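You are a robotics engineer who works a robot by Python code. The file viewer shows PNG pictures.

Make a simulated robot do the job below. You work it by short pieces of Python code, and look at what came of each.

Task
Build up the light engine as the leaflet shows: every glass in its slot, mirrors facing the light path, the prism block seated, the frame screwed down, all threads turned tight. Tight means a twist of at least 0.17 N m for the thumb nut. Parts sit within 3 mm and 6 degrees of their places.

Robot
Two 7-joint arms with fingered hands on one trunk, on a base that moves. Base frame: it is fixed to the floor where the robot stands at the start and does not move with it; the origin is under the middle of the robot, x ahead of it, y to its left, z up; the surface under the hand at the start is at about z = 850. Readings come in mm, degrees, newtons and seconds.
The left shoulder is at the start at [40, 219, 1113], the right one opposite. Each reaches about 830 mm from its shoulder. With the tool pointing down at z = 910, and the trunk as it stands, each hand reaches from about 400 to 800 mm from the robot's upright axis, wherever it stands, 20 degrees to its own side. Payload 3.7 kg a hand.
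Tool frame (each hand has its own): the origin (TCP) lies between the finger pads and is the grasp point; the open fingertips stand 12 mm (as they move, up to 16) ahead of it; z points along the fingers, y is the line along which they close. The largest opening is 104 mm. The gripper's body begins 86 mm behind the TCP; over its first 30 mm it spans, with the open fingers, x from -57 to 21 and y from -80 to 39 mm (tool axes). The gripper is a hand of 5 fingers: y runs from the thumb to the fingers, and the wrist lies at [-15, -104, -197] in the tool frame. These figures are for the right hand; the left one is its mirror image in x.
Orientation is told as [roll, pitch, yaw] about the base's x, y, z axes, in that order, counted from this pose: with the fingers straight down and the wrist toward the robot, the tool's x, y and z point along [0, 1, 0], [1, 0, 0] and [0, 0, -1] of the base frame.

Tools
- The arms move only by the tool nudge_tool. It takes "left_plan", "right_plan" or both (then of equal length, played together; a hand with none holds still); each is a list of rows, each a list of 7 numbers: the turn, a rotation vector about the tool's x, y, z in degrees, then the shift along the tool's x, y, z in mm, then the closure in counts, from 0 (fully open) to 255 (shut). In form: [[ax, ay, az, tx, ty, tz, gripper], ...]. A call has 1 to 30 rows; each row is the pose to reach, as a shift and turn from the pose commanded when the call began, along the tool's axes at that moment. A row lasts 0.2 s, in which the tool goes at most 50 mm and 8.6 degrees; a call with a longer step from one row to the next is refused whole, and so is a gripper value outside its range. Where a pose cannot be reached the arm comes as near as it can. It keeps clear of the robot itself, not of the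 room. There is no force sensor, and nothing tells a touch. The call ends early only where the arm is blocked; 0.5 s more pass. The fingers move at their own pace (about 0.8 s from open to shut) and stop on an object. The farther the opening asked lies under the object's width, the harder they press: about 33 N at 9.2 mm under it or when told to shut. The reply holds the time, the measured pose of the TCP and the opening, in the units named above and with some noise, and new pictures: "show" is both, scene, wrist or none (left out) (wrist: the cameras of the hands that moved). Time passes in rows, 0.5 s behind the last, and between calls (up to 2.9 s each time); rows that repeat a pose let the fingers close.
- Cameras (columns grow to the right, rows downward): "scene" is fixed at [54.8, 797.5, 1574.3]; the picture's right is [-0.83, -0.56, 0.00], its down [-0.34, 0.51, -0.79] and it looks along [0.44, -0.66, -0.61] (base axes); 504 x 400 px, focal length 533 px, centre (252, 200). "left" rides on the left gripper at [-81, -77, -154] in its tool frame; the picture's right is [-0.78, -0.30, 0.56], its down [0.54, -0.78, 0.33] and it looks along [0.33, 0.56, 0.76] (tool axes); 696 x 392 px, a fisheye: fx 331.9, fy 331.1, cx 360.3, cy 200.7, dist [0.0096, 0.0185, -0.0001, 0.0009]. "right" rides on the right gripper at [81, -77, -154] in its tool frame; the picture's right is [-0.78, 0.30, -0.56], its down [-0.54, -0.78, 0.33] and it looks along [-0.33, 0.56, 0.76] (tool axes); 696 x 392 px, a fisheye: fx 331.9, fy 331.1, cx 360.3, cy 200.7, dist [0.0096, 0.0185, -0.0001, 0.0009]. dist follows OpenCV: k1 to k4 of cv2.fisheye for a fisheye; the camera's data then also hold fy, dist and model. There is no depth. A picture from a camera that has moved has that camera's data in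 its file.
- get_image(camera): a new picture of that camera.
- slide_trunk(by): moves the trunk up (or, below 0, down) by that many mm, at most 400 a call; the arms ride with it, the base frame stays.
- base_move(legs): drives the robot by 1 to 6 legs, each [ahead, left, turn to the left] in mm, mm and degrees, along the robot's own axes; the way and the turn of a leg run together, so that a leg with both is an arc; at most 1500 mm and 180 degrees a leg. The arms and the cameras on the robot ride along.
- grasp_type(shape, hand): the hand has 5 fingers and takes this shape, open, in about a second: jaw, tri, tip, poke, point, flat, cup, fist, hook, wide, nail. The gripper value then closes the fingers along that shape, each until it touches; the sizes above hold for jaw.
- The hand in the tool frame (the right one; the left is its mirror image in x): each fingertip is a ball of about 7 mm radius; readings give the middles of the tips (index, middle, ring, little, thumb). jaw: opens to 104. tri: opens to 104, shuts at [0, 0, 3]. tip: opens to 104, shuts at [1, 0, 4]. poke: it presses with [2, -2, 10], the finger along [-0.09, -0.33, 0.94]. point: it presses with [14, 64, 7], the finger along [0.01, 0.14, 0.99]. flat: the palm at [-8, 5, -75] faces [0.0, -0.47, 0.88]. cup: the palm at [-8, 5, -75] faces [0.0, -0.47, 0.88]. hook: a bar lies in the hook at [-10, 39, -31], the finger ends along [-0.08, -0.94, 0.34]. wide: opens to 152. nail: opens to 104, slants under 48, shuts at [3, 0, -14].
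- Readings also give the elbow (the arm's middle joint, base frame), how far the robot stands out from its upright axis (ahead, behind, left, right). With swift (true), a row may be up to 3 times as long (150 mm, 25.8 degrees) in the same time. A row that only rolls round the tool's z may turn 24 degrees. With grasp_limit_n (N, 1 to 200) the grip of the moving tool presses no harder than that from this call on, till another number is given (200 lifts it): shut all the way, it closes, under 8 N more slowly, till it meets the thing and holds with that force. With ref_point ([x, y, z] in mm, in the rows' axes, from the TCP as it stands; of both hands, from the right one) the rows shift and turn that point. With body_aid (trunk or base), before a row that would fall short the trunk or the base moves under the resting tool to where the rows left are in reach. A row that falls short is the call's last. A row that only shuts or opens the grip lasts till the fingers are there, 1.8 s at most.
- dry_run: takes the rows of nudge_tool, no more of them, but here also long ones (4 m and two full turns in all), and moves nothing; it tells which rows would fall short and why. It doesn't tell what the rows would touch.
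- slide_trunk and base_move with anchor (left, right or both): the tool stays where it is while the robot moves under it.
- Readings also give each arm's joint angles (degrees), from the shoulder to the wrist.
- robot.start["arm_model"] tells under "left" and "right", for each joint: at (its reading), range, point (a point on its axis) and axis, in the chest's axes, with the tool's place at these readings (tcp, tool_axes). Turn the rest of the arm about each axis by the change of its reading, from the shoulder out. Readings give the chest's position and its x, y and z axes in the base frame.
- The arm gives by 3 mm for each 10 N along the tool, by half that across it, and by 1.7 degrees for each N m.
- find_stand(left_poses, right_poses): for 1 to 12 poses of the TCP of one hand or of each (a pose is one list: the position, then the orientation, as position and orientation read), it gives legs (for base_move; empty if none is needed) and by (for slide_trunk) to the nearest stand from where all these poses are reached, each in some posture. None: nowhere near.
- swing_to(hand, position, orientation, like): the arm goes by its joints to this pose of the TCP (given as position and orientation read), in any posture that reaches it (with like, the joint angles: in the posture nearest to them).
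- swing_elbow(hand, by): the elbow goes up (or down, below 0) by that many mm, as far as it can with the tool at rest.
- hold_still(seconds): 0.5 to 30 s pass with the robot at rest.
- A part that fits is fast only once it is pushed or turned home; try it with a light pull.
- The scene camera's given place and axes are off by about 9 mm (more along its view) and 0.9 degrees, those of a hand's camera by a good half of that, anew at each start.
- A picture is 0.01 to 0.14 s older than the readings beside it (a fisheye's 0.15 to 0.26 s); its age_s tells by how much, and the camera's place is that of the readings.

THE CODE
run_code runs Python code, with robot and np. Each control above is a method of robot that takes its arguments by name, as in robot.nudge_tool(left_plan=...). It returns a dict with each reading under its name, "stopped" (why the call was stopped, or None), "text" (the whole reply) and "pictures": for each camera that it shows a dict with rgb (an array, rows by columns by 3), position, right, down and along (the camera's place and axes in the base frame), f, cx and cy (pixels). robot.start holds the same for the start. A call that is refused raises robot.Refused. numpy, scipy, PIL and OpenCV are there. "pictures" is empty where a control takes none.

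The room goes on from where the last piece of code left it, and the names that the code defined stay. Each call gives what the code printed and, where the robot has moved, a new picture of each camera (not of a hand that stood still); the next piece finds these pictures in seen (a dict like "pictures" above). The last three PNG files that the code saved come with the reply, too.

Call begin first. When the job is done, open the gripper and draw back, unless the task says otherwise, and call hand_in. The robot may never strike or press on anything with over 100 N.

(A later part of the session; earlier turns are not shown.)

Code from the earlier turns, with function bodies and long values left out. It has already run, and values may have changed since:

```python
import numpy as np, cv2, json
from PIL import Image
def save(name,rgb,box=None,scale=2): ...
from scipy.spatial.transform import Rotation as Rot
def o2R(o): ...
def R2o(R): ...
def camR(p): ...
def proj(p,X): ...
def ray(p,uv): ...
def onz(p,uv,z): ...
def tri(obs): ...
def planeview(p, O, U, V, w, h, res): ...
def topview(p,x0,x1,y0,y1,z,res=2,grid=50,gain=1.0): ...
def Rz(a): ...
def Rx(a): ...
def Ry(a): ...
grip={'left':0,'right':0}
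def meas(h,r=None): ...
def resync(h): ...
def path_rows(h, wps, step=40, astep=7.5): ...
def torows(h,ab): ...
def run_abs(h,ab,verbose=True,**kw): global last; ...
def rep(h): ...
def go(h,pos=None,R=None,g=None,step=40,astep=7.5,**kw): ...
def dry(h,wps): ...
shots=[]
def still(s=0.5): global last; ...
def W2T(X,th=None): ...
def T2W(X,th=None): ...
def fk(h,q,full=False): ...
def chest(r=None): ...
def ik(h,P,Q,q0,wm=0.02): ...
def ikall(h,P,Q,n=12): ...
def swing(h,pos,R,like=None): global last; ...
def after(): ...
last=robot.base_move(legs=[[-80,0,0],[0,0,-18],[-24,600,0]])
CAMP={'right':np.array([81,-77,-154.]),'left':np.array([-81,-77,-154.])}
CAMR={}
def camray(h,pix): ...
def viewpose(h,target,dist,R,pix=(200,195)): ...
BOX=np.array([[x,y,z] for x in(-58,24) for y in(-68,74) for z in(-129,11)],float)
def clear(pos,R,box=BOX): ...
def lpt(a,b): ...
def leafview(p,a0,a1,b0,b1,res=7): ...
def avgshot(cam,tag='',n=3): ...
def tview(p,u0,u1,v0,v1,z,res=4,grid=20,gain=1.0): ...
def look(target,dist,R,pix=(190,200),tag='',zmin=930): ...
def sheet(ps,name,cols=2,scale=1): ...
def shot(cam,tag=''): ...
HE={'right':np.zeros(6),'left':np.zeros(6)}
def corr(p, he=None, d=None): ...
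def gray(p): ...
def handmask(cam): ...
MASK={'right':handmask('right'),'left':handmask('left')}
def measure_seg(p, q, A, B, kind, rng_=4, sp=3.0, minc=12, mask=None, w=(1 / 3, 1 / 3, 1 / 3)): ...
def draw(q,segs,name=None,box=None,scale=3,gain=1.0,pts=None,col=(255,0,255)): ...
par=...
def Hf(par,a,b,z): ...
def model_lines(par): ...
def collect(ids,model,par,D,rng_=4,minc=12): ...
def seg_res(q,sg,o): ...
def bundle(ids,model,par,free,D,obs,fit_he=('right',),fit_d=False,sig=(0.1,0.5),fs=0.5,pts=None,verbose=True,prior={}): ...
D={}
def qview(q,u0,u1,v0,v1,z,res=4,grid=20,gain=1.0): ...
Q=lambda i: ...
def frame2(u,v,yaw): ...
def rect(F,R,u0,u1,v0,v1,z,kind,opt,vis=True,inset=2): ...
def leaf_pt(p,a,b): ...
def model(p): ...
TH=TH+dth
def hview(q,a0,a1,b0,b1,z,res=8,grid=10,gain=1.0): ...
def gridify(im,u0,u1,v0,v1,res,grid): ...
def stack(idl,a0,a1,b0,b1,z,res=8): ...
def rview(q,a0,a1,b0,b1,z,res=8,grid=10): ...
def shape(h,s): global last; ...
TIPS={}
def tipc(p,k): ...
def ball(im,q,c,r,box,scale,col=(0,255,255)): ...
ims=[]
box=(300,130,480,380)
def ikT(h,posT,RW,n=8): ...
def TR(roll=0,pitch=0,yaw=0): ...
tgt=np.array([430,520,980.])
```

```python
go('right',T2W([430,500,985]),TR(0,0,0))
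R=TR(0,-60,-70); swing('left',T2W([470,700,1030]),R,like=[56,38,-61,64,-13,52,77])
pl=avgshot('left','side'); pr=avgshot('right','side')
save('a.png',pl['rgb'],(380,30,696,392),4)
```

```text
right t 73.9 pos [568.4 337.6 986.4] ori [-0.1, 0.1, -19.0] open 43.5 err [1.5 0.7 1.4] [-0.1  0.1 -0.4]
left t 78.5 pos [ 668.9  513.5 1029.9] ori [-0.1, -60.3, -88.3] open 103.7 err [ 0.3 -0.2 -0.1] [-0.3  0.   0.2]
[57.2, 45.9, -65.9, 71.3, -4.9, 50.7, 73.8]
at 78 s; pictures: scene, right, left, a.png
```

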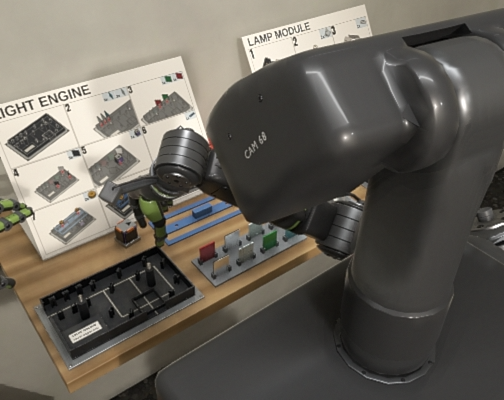

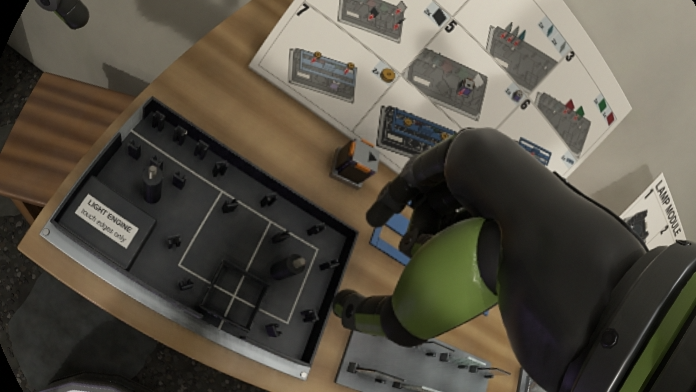

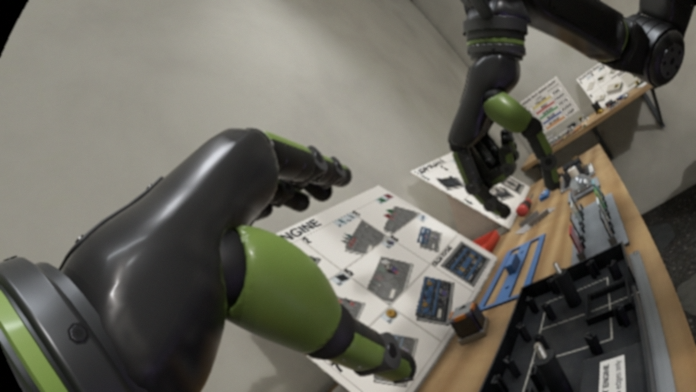

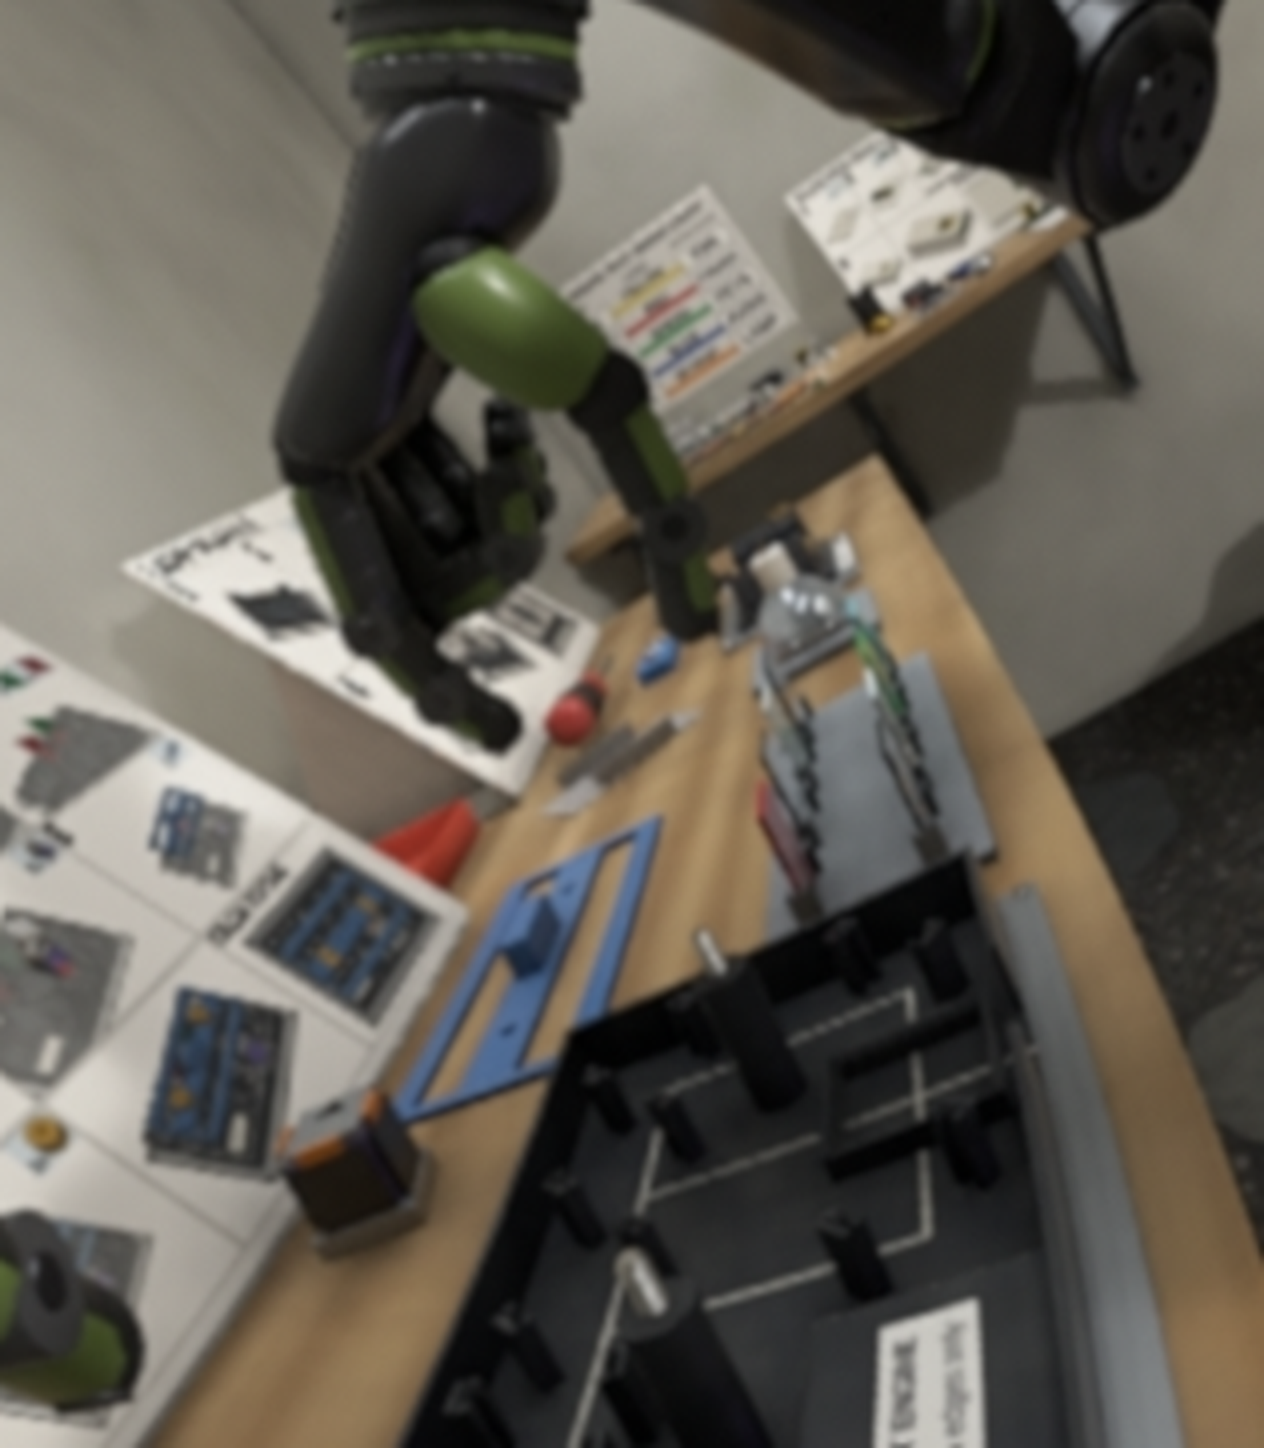

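```python
def locate(p,ranges=(7,4,2.5),sig=(0.5,2.0),verbose=True,mdl=None,init=None):
    i=p['id']; mdl=mdl or model
    if init is not None: D[i]=np.array(init,float)
    for rg in ranges:
        obs=collect([i],mdl,par,D,rg); sd=bundle([i],mdl,par,[],D,obs,fit_he=(),fit_d=True,sig=sig,fs=max(.4,rg/5),verbose=False)
    q=Q(i); M=mdl(par); r=np.concatenate([seg_res(q,M[o[1]],o) for o in obs]); p['obs']=obs
    if verbose: print('loc',i,'D',D[i].round(2),'sd',sd.round(2),'n',len(r),'med',np.median(np.abs(r)).round(2),'inl',(np.abs(r)<.7).mean().round(2))
    return q
def toolpose(p):
    # true tool pose in table axes from the localised camera
    q=Q(p['id']); h=p['cam']; he=HE[h]
    Rn=camR(q)@Rot.from_rotvec(np.radians(he[:3])).as_matrix().T; tn=q['position']-Rn@he[3:]
    Rt=Rn@CAMRo[h].T
    return tn-Rt@CAMP[h],Rt
def ortho(R):
    U,_,Vt=np.linalg.svd(R); return U@Vt
# nominal mount axes: mean over all pictures
CAMRo={}
for h in('left','right'):
    CAMRo[h]=ortho(np.mean([p['tcp'][1].T@camR(p) for p in shots if p['cam']==h],0)); print(CAMRo[h].T.round(4))
ql=locate(pl,(10,6,4,3),(1,5)); qr=locate(pr)
t,Rt=toolpose(pr); print(t.round(1),R2o(Rt).round(2))
im=planeview(ql,t+Rt@[0,80,-100],Rt@[0,-1,0],Rt@[0,0,1],160,130,7); im=(255*(im/255.)**(1/1.5)).astype(np.uint8)
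im=gridify(im,-30,100,-80,80,7,10); Image.fromarray(im).save('a.png')
draw(ql,model(par),'b.png',(380,30,696,392),3,1.3,np.vstack([o[3] for o in pl['obs']]));
```

```text
[[-0.7766 -0.2966  0.5558]
 [ 0.5345 -0.7772  0.332 ]
 [ 0.3335  0.5549  0.7621]]
[[-0.7763  0.295  -0.5571]
 [-0.5342 -0.777   0.3329]
 [-0.3347  0.5561  0.7608]]
loc 25 D [ 0.91  0.23 -0.56 12.49 -5.51  0.24] sd [0.03 0.07 0.02 0.23 0.24 0.28] n 364 med 0.11 inl 0.88
loc 26 D [ 0.   -0.17 -0.24  0.35 -0.76 -0.44] sd [0.05 0.07 0.03 0.36 0.29 0.15] n 475 med 0.08 inl 0.94
[432.3 501.6 986. ] [-0.08 -0.07 -0.36]
at 78 s; pictures: a.png, b.png
```

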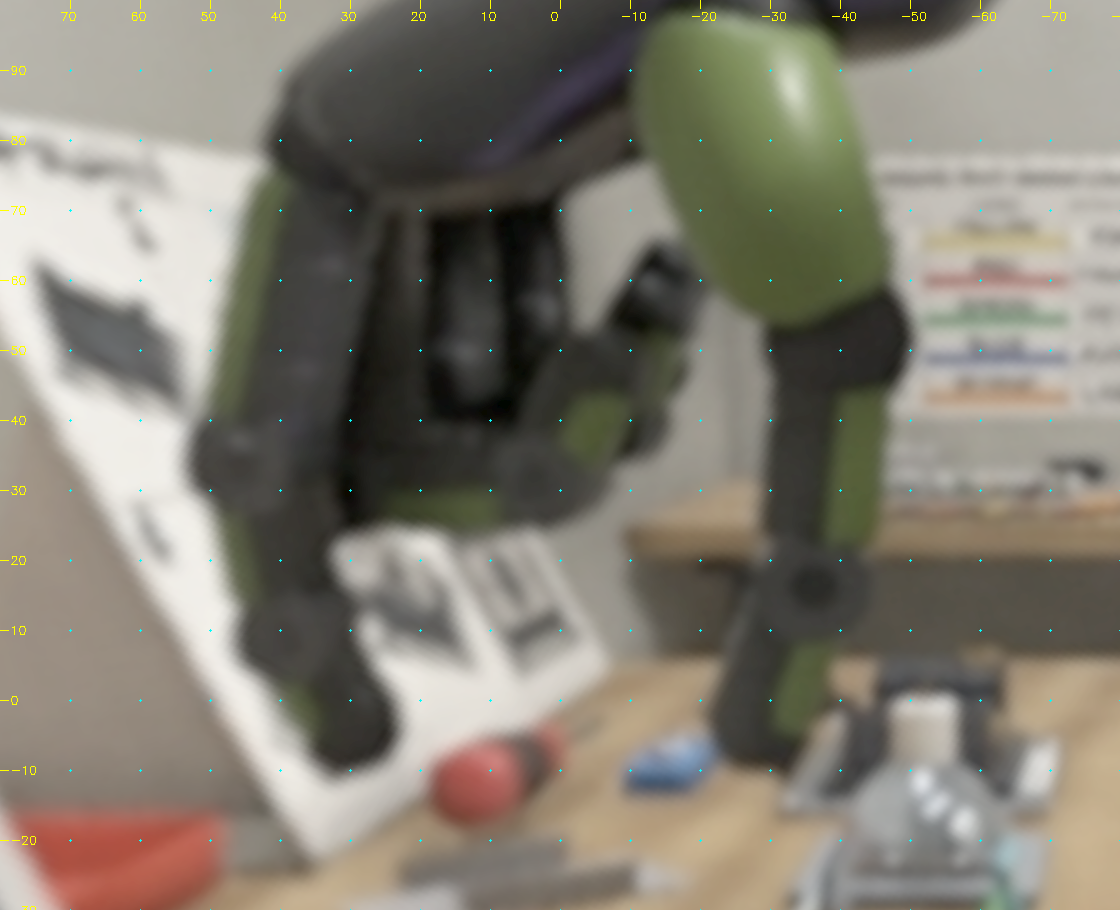

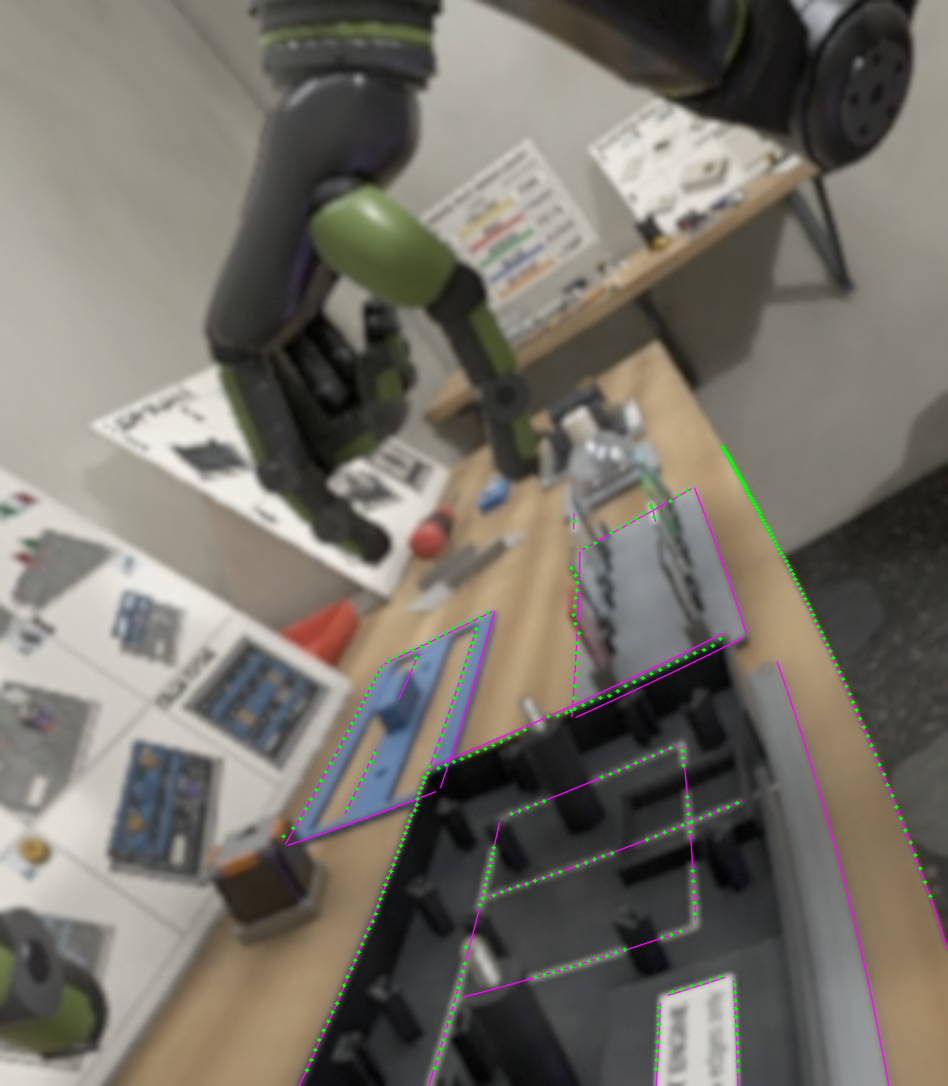

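```python
ims=[]
for b0 in(102,-26):
  for dz in(36,38,40,42,44,52,55,58):
    S=stack([8,9,10,11,12,13,26],24,52,b0-14,b0+14,par['zf']+dz,8.5).mean(0)
    im=gridify(np.clip((S-10)*(2.6 if dz<50 else 1.4),0,255).astype(np.uint8),24,52,b0-14,b0+14,8.5,5); cv2.putText(im,str(dz),(200,225),0,.7,(255,0,0),2); ims.append(im)
sheet(ims,'a.png',8)
ims=[]
for i in(8,9,10,11,12,13):
    for b0 in(102,-26):
        F,R=frame2(par['hu'],par['hv'],par['hyaw']); q=Q(i); c=proj(q,F(38,b0,par['zf']+38))
        ims.append(draw(q,[(F(38,b0,par['zf']),F(38,b0,par['zf']+55))],None,(c[0]-30,c[1]-30,c[0]+30,c[1]+30),5.4,1.7))
sheet(ims,'b.png',6)
```

```text
at 78 s; pictures: a.png, b.png
```

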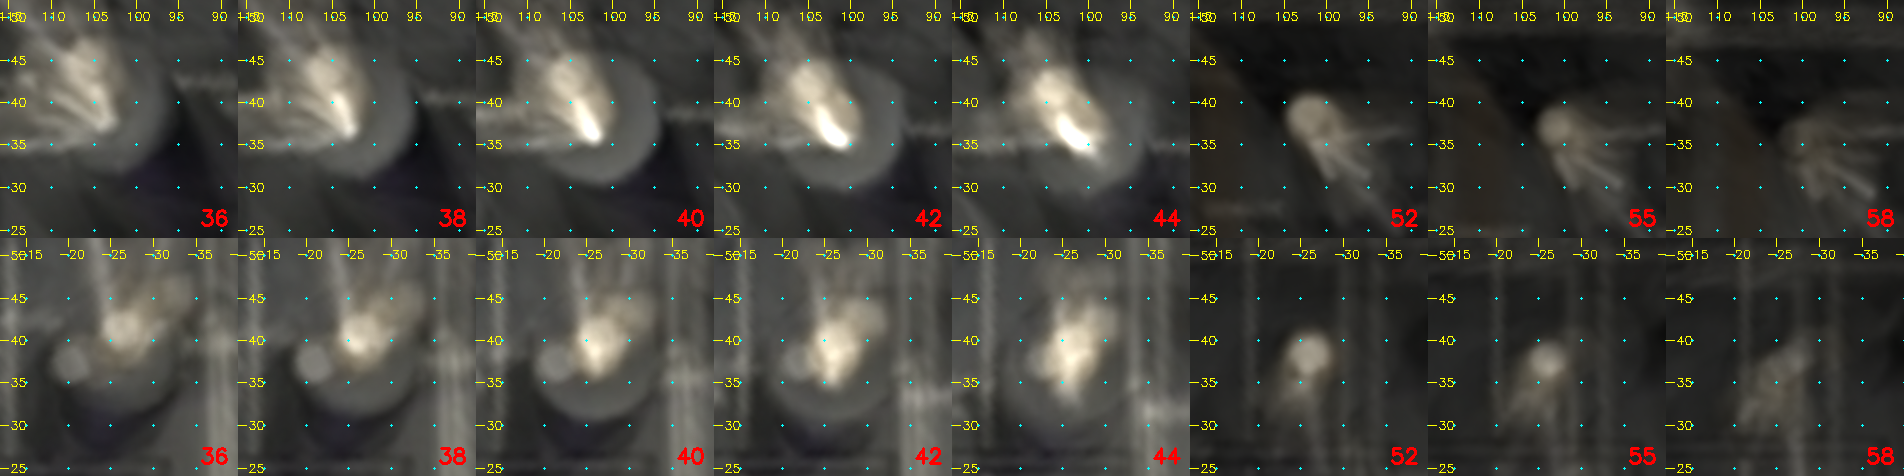

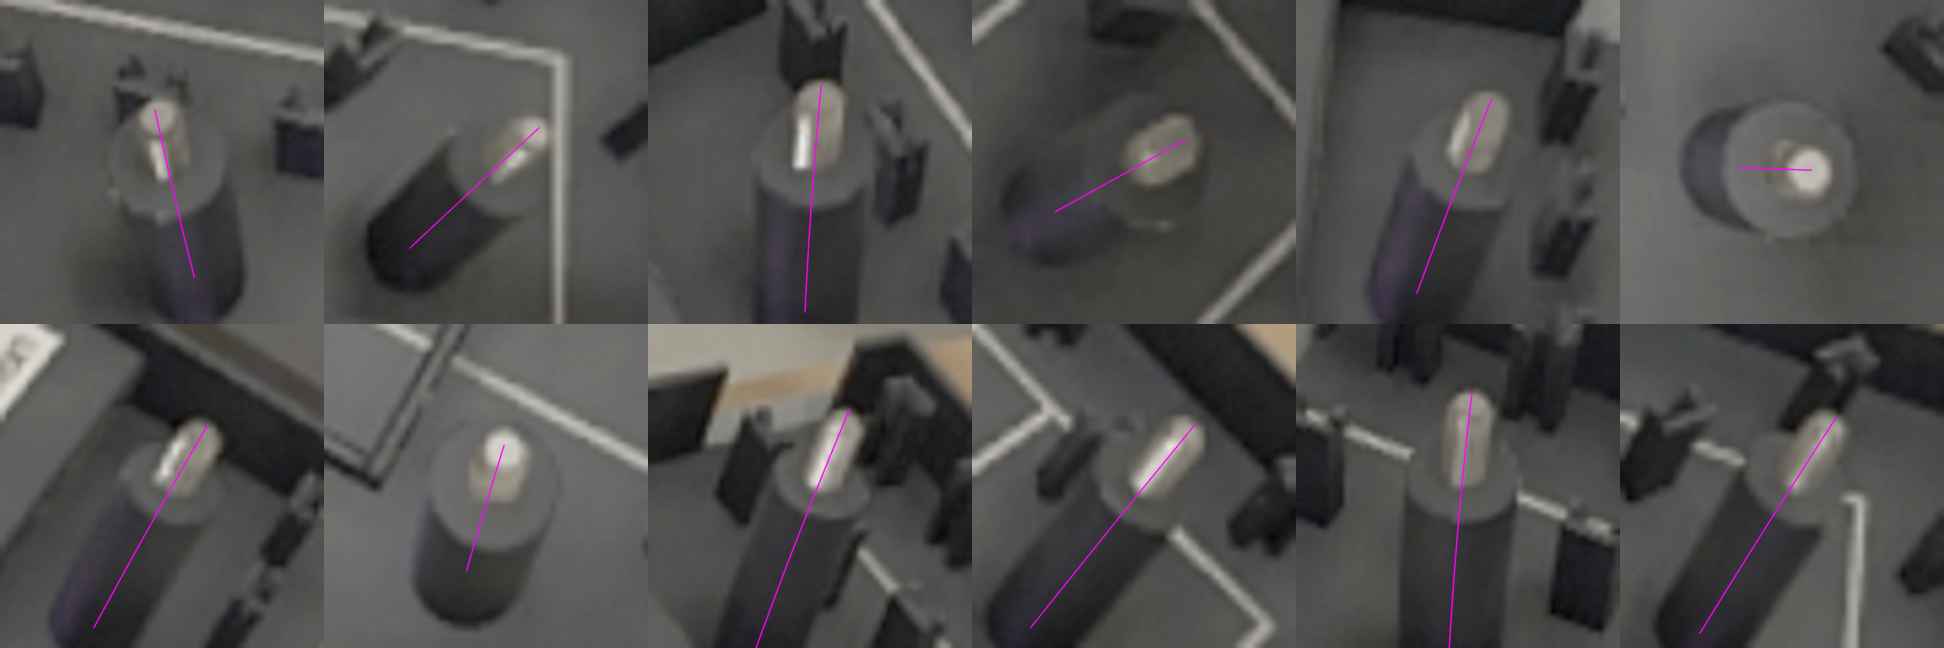

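```python
HANDPOLY=np.array([[360,205],[385,165],[420,138],[470,118],[520,130],[696,230],[696,392],[380,392],[325,335],[325,280],[360,262]],np.int32)
MASK['right']=handmask('right')
def gT(h,posT=None,R=None,g=None,**kw): return go(h,None if posT is None else T2W(posT),R,g,**kw)
gT('right',[430,560,960],TR(0,0,75),g=160); still(0.5); print(last['right_joint angles'],last['right_opening'],last['right_fingertips'])
pl=avgshot('left','side2'); pr=avgshot('right','side2')
ql=locate(pl,(4,3),(1,5),init=D[25]); qr=locate(pr)
t,Rt=toolpose(pr); print(t.round(1),R2o(Rt).round(2),Rt.T@(ql['position']-t))
box=proj(ql,t); box=(int(box[0])-50,int(box[1])-70,int(box[0])+50,int(box[1])+40)
im=draw(ql,[],None,box,9,1.6)
ball(im,ql,t+Rt@np.array(pr['tips'][0]),6.5,box,9); ball(im,ql,t+Rt@np.array(pr['tips'][4]),7.7,box,9,(255,255,0))
box=(315,185,415,345); im2=draw(qr,[],None,box,6.2,1.6)
ball(im2,qr,t+Rt@np.array(pr['tips'][0]),6.5,box,6.2); ball(im2,qr,t+Rt@np.array(pr['tips'][4]),7.7,box,6.2,(255,255,0))
sheet([im,im2],'a.png',2)
```

```text
right t 81.0 pos [586.8 393.6 959. ] ori [-0.2, -0.1, 56.5] open 38.3 err [ 0.7 -0.1 -1. ] [-0.  -0.2  0.1]
[58.1, 15.9, -45.3, 80.2, 68.4, -80.9, -28.5] 38.3 [[-0.1, 26.3, 3.3], [-9.7, -4.4, -47.3], [-25.1, -6.5, -54.4], [-37.0, -7.4, -60.7], [-0.5, -26.3, 3.0]]
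loc 27 D [ 0.89  0.21 -0.57 11.2  -6.41  0.64] sd [0.04 0.07 0.02 0.24 0.24 0.3 ] n 350 med 0.12 inl 0.87
loc 28 D [-0.01 -0.13 -0.24 -1.1  -0.83 -1.44] sd [0.1  0.12 0.05 0.52 0.47 0.36] n 217 med 0.09 inl 0.99
[431.6 560.9 959.8] [-0.35 -0.11 74.57] [152.25592314 233.71011832 -81.50139442]
at 81 s; pictures: scene, right, a.png
```

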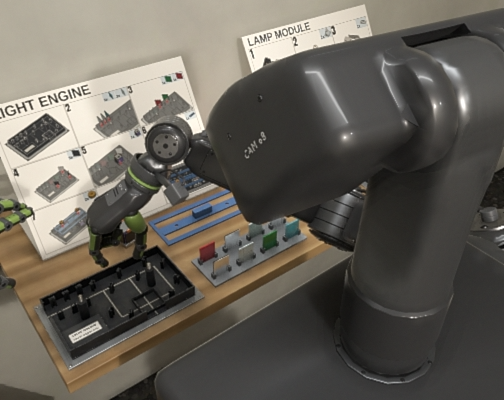

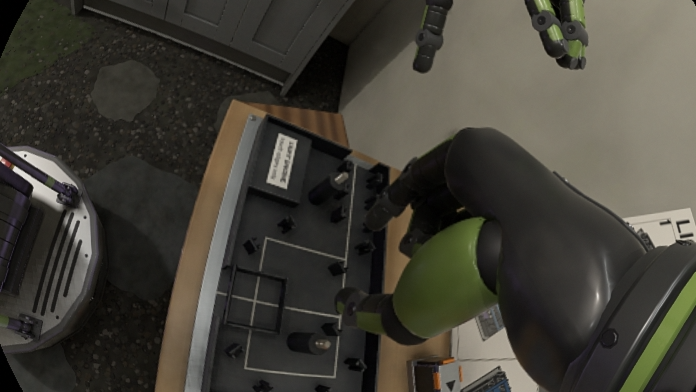

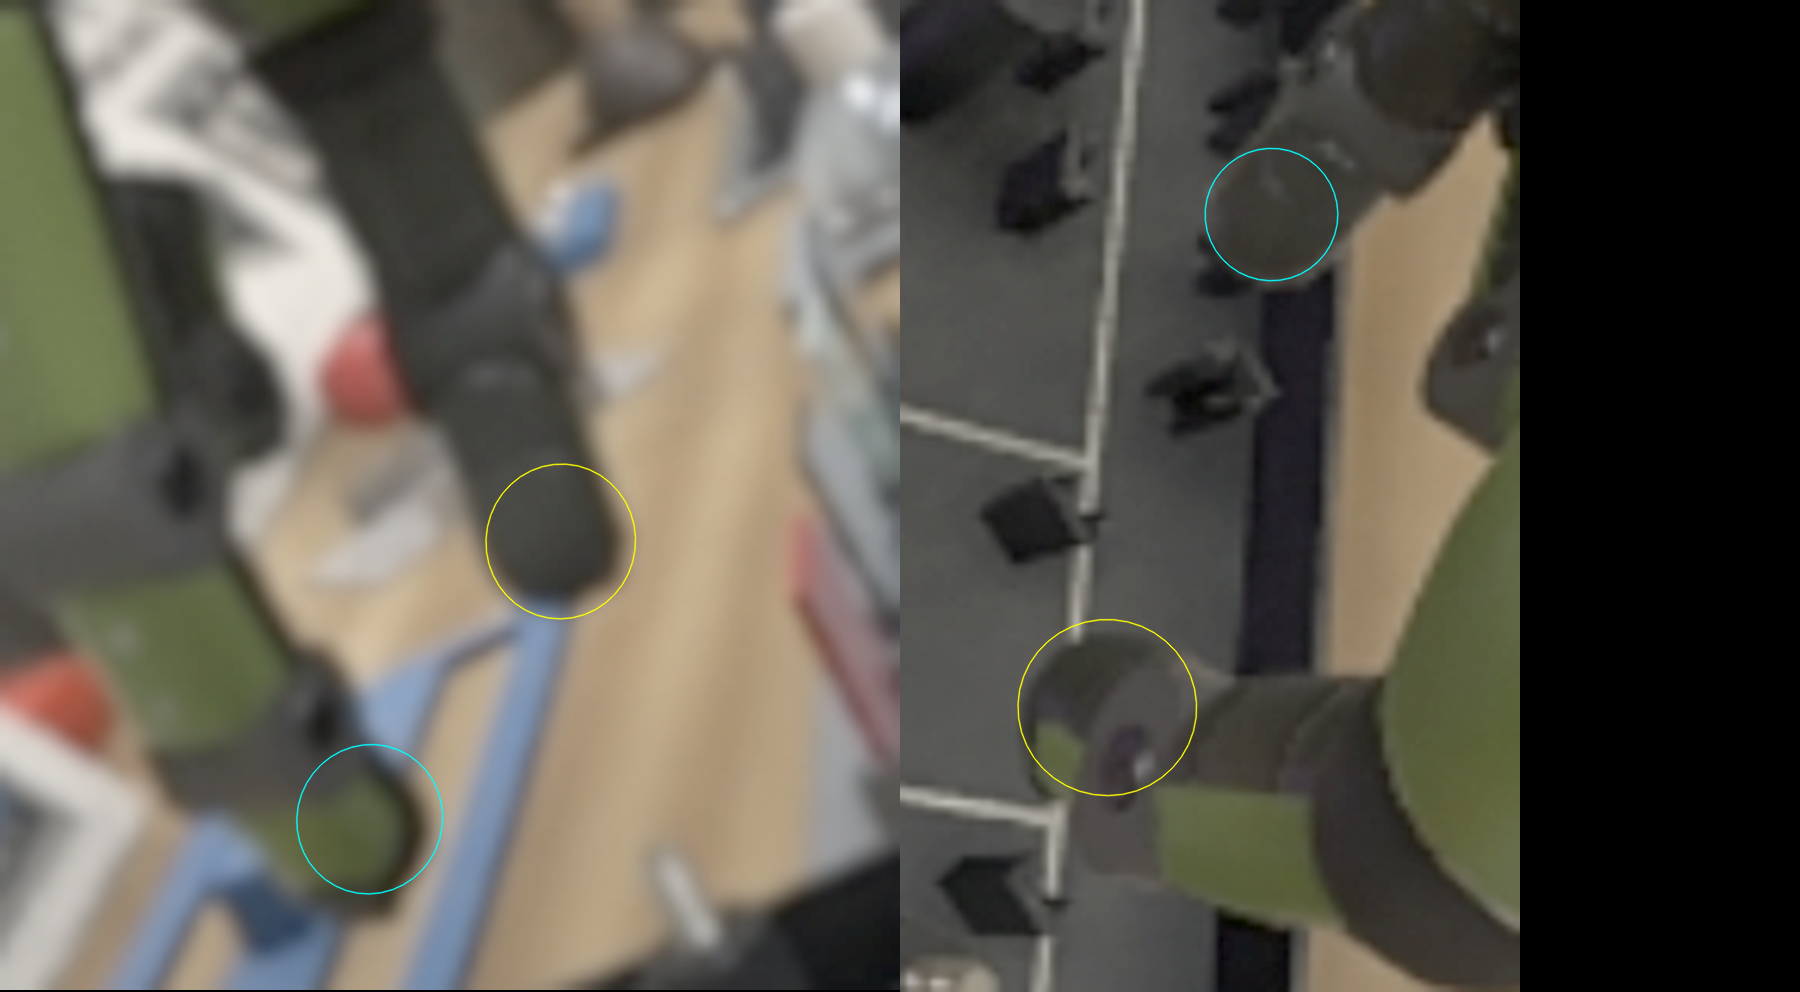

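```python
G=np.array([-1.0,0,3.5])
def RT(yaw,roll=0,pitch=0): return o2R([roll,pitch,yaw])   # table axes
def TW(R): return Rz(TH)@R
def RK(a,b,z): return frame2(par['ru'],par['rv'],par['ryaw'])[0](a,b,z)
def HS(a,b,dz): return frame2(par['hu'],par['hv'],par['hyaw'])[0](a,b,par['zf']+dz)
def see(h='right',tag='',n=2,**kw):
    p=avgshot(h,tag,n)
    prev=[s for s in shots[:-1] if s['cam']==h and s['id'] in D]
    locate(p,init=D[prev[-1]['id']]*(0.5 if h=='right' else 1),sig=(0.5,2.0) if h=='right' else (1,10),**kw); p['true']=toolpose(p); return p
def perr(p,ref,Pt,Rt_,Rref=np.eye(3)):
    t,R=p['true']; return (t+R@ref)-Pt, np.degrees(Rot.from_matrix((R@Rref)@Rt_.T).as_rotvec())
def step_to(p,ref,Pt,Rt_,Rref=np.eye(3),h='right',**kw):
    # move so that the tool-fixed point ref (with axes Rref) comes to Pt,Rt_ ; p: localised picture at the present command
    t,R=p['true']; Rn=Rt_@Rref.T; tn=Pt-Rn@ref
    cp,cR=p['cmd']
    return go(h,cp+T2W(tn-t),Rz(TH)@(Rn@R.T)@Rz(TH).T@cR,verbose=False,**kw)
def servo(ref,Pt,Rt_,Rref=np.eye(3),tol=0.3,atol=0.35,n=4,p=None,tag='',**kw):
    for k in range(n+1):
        if p is None or k>0: p=see(tag=tag,verbose=False)
        e,a=perr(p,ref,Pt,Rt_,Rref); print('  servo',p['id'],'e',e.round(2),'a',a.round(2),'n',sum(len(o[2]) for o in p['obs']))
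        if (np.abs(e).max()<tol and np.abs(a).max()<atol) or k==n: break
        r=step_to(p,ref,Pt,Rt_,Rref,**kw)
        if r['stopped']: return None
    return p
def boxsegs(c,R,hx,hy,z0,z1):
    C=[np.array(c)+R@[sx*hx,sy*hy,z] for z in(z0,z1) for sx,sy in((1,1),(1,-1),(-1,-1),(-1,1))]
    return [(C[i],C[j]) for i,j in[(0,1),(1,2),(2,3),(3,0),(4,5),(5,6),(6,7),(7,4),(0,4),(1,5),(2,6),(3,7)]]
ZB=(270,165,450,345)
def zoom(p,segs=[],box=ZB,scale=5,gain=1.4,balls=True):
    q=Q(p['id']); im=draw(q,segs,None,box,scale,gain); t,R=p['true']
    if balls and p['cam']=='right':
        for k,r in((0,6.5),(4,7.5)): ball(im,q,t+R@(np.array(p['tips'][k])*[0,1,1]+[G[0],0,0]),r,box,scale)
    return im
gT('left',[470,870,1010])
gp=RK(-23,29,par['zg']-6); Rg=RT(90+par['ryaw'])
gT('right',gp+[0,0,70],TW(Rg)); print(last['right_joint angles'])
gT('right',gp+[0,0,28]-Rg@G,TW(Rg))
p=servo(G,gp+[0,0,22],Rg)
Image.fromarray(zoom(p,boxsegs(RK(-23,29,par['zg']),Rz(par['ryaw']),1.5,17,0,-40))).save('a.png')
```

```text
left t 83.0 pos [ 722.5  675.6 1008.1] ori [0.1, -60.1, -88.9] open 103.7 err [-0.3  0.8 -1.9] [-0.1 -0.1 -0.2]
right t 84.6 pos [471.5 192.  960.8] ori [0.0, 0.0, 71.2] open 38.3 err [-0.9 -1.  -0.1] [ 0.   0.  -0.2]
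[50.9, 43.1, -33.9, 84.7, 91.5, -94.0, -59.9]
right t 85.9 pos [472.9 192.6 923.7] ori [0.0, 0.0, 71.2] open 38.3 err [ 1.4 -0.7  1.3] [ 0.   0.  -0.2]
  servo 29 e [0.99 0.28 8.23] a [-0.22 -0.03 -0.54] n 136
  servo 30 e [-1.09  0.99 -2.11] a [-0.12  0.15 -0.01] n 126
  servo 31 e [-0.55 -0.06 -0.62] a [ 0.14 -0.02 -0.06] n 127
  servo 32 e [0.97 0.55 1.76] a [ 0.15 -0.07  0.48] n 124
  servo 33 e [ 0.99  0.52 -0.  ] a [0.21 0.03 0.11] n 128
at 88 s; pictures: scene, right, left, a.png
```

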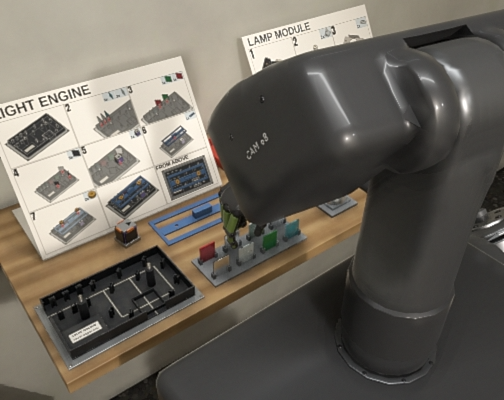

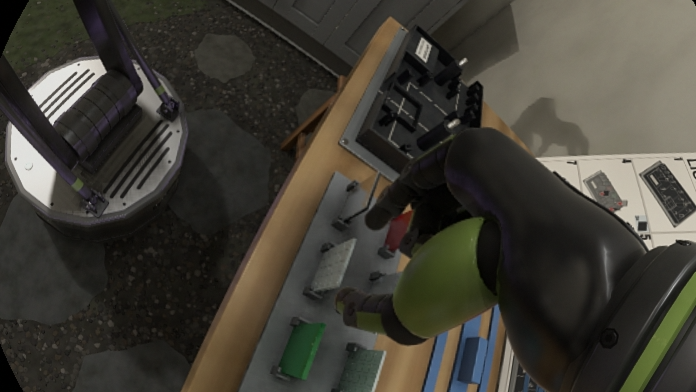

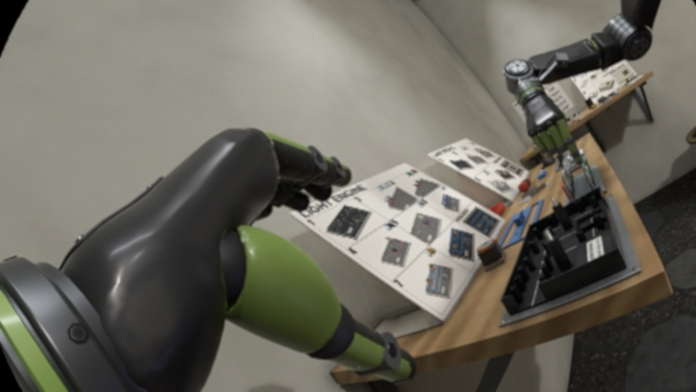

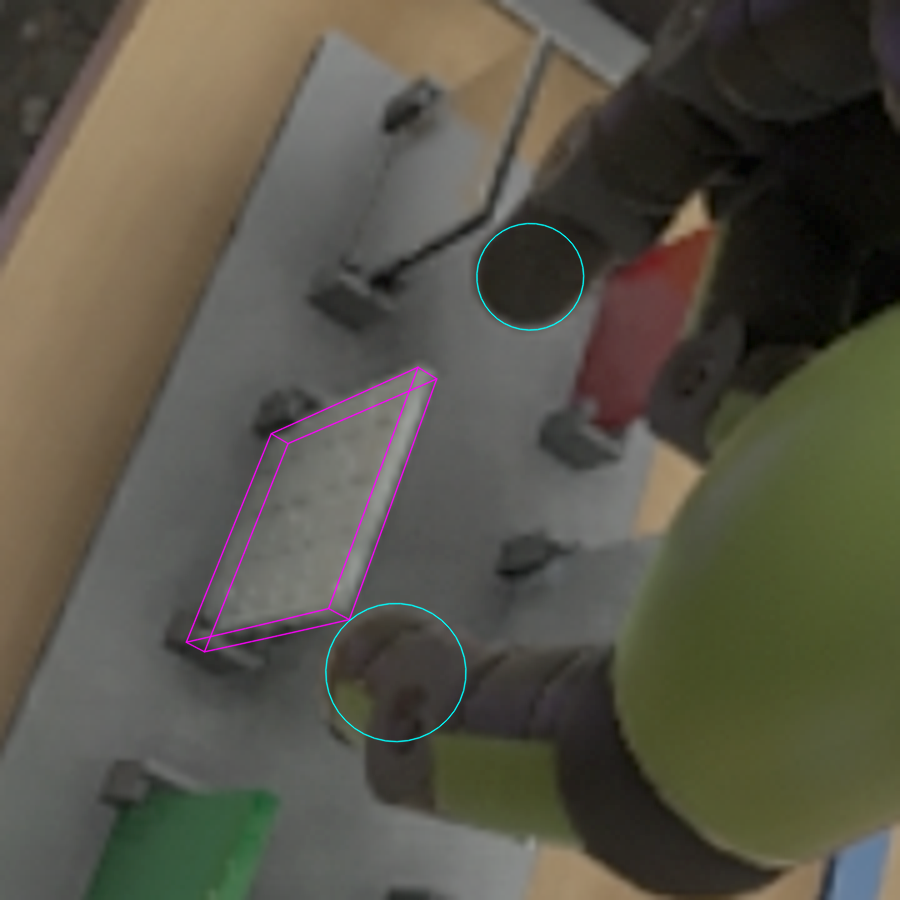

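```python
for i in range(29,34):
    p=shots[i]; Rc=camR(p)@CAMRo['right'].T; tc=p['position']-Rc@CAMP['right']
    print(i,'cmd',W2T(p['cmd'][0]).round(1),'read-cmd',W2T(p['tcp'][0]-p['cmd'][0]).round(1),'cam-cmd',W2T(tc-p['cmd'][0]).round(1),'true-cmd',(p['true'][0]-W2T(p['cmd'][0])).round(1),'D',D[i].round(2))
draw(Q(33),model(par),'a.png',(150,0,560,392),3,1.3,np.vstack([o[3] for o in shots[33]['obs']]));
```

```text
29 cmd [385.3 333.5 922.4] read-cmd [ 1.6 -0.2  1.3] cam-cmd [1.9 2.4 1.4] true-cmd [1.  0.3 2.2] D [-0.11 -0.02 -0.35 -1.42 -1.33  0.99]
30 cmd [384.3 333.2 914.2] read-cmd [ 0.7  0.4 -0.3] cam-cmd [0.5 0.8 1.8] true-cmd [-0.1  1.3  0.1] D [-0.27  0.24 -0.32 -0.36  1.61 -0.94]
31 cmd [385.4 332.2 916.3] read-cmd [ 0.2 -1.   0.3] cam-cmd [2.  1.5 0.5] true-cmd [-0.7  1.2 -0.5] D [-0.01  0.05 -0.32 -2.99  0.21 -0.94]
32 cmd [385.9 332.3 916.9] read-cmd [0.4 1.2 2.1] cam-cmd [1.2 2.4 1.1] true-cmd [0.3 1.8 1.3] D [ 0.06 -0.09 -0.46 -1.75 -0.17 -0.03]
33 cmd [385.  331.7 915.1] read-cmd [ 0.1  1.8 -0. ] cam-cmd [2.5 1.4 0.5] true-cmd [1.3 2.3 1.3] D [ 0.02 -0.08 -0.25 -1.77  1.19  0.66]
at 88 s; pictures: a.png
```

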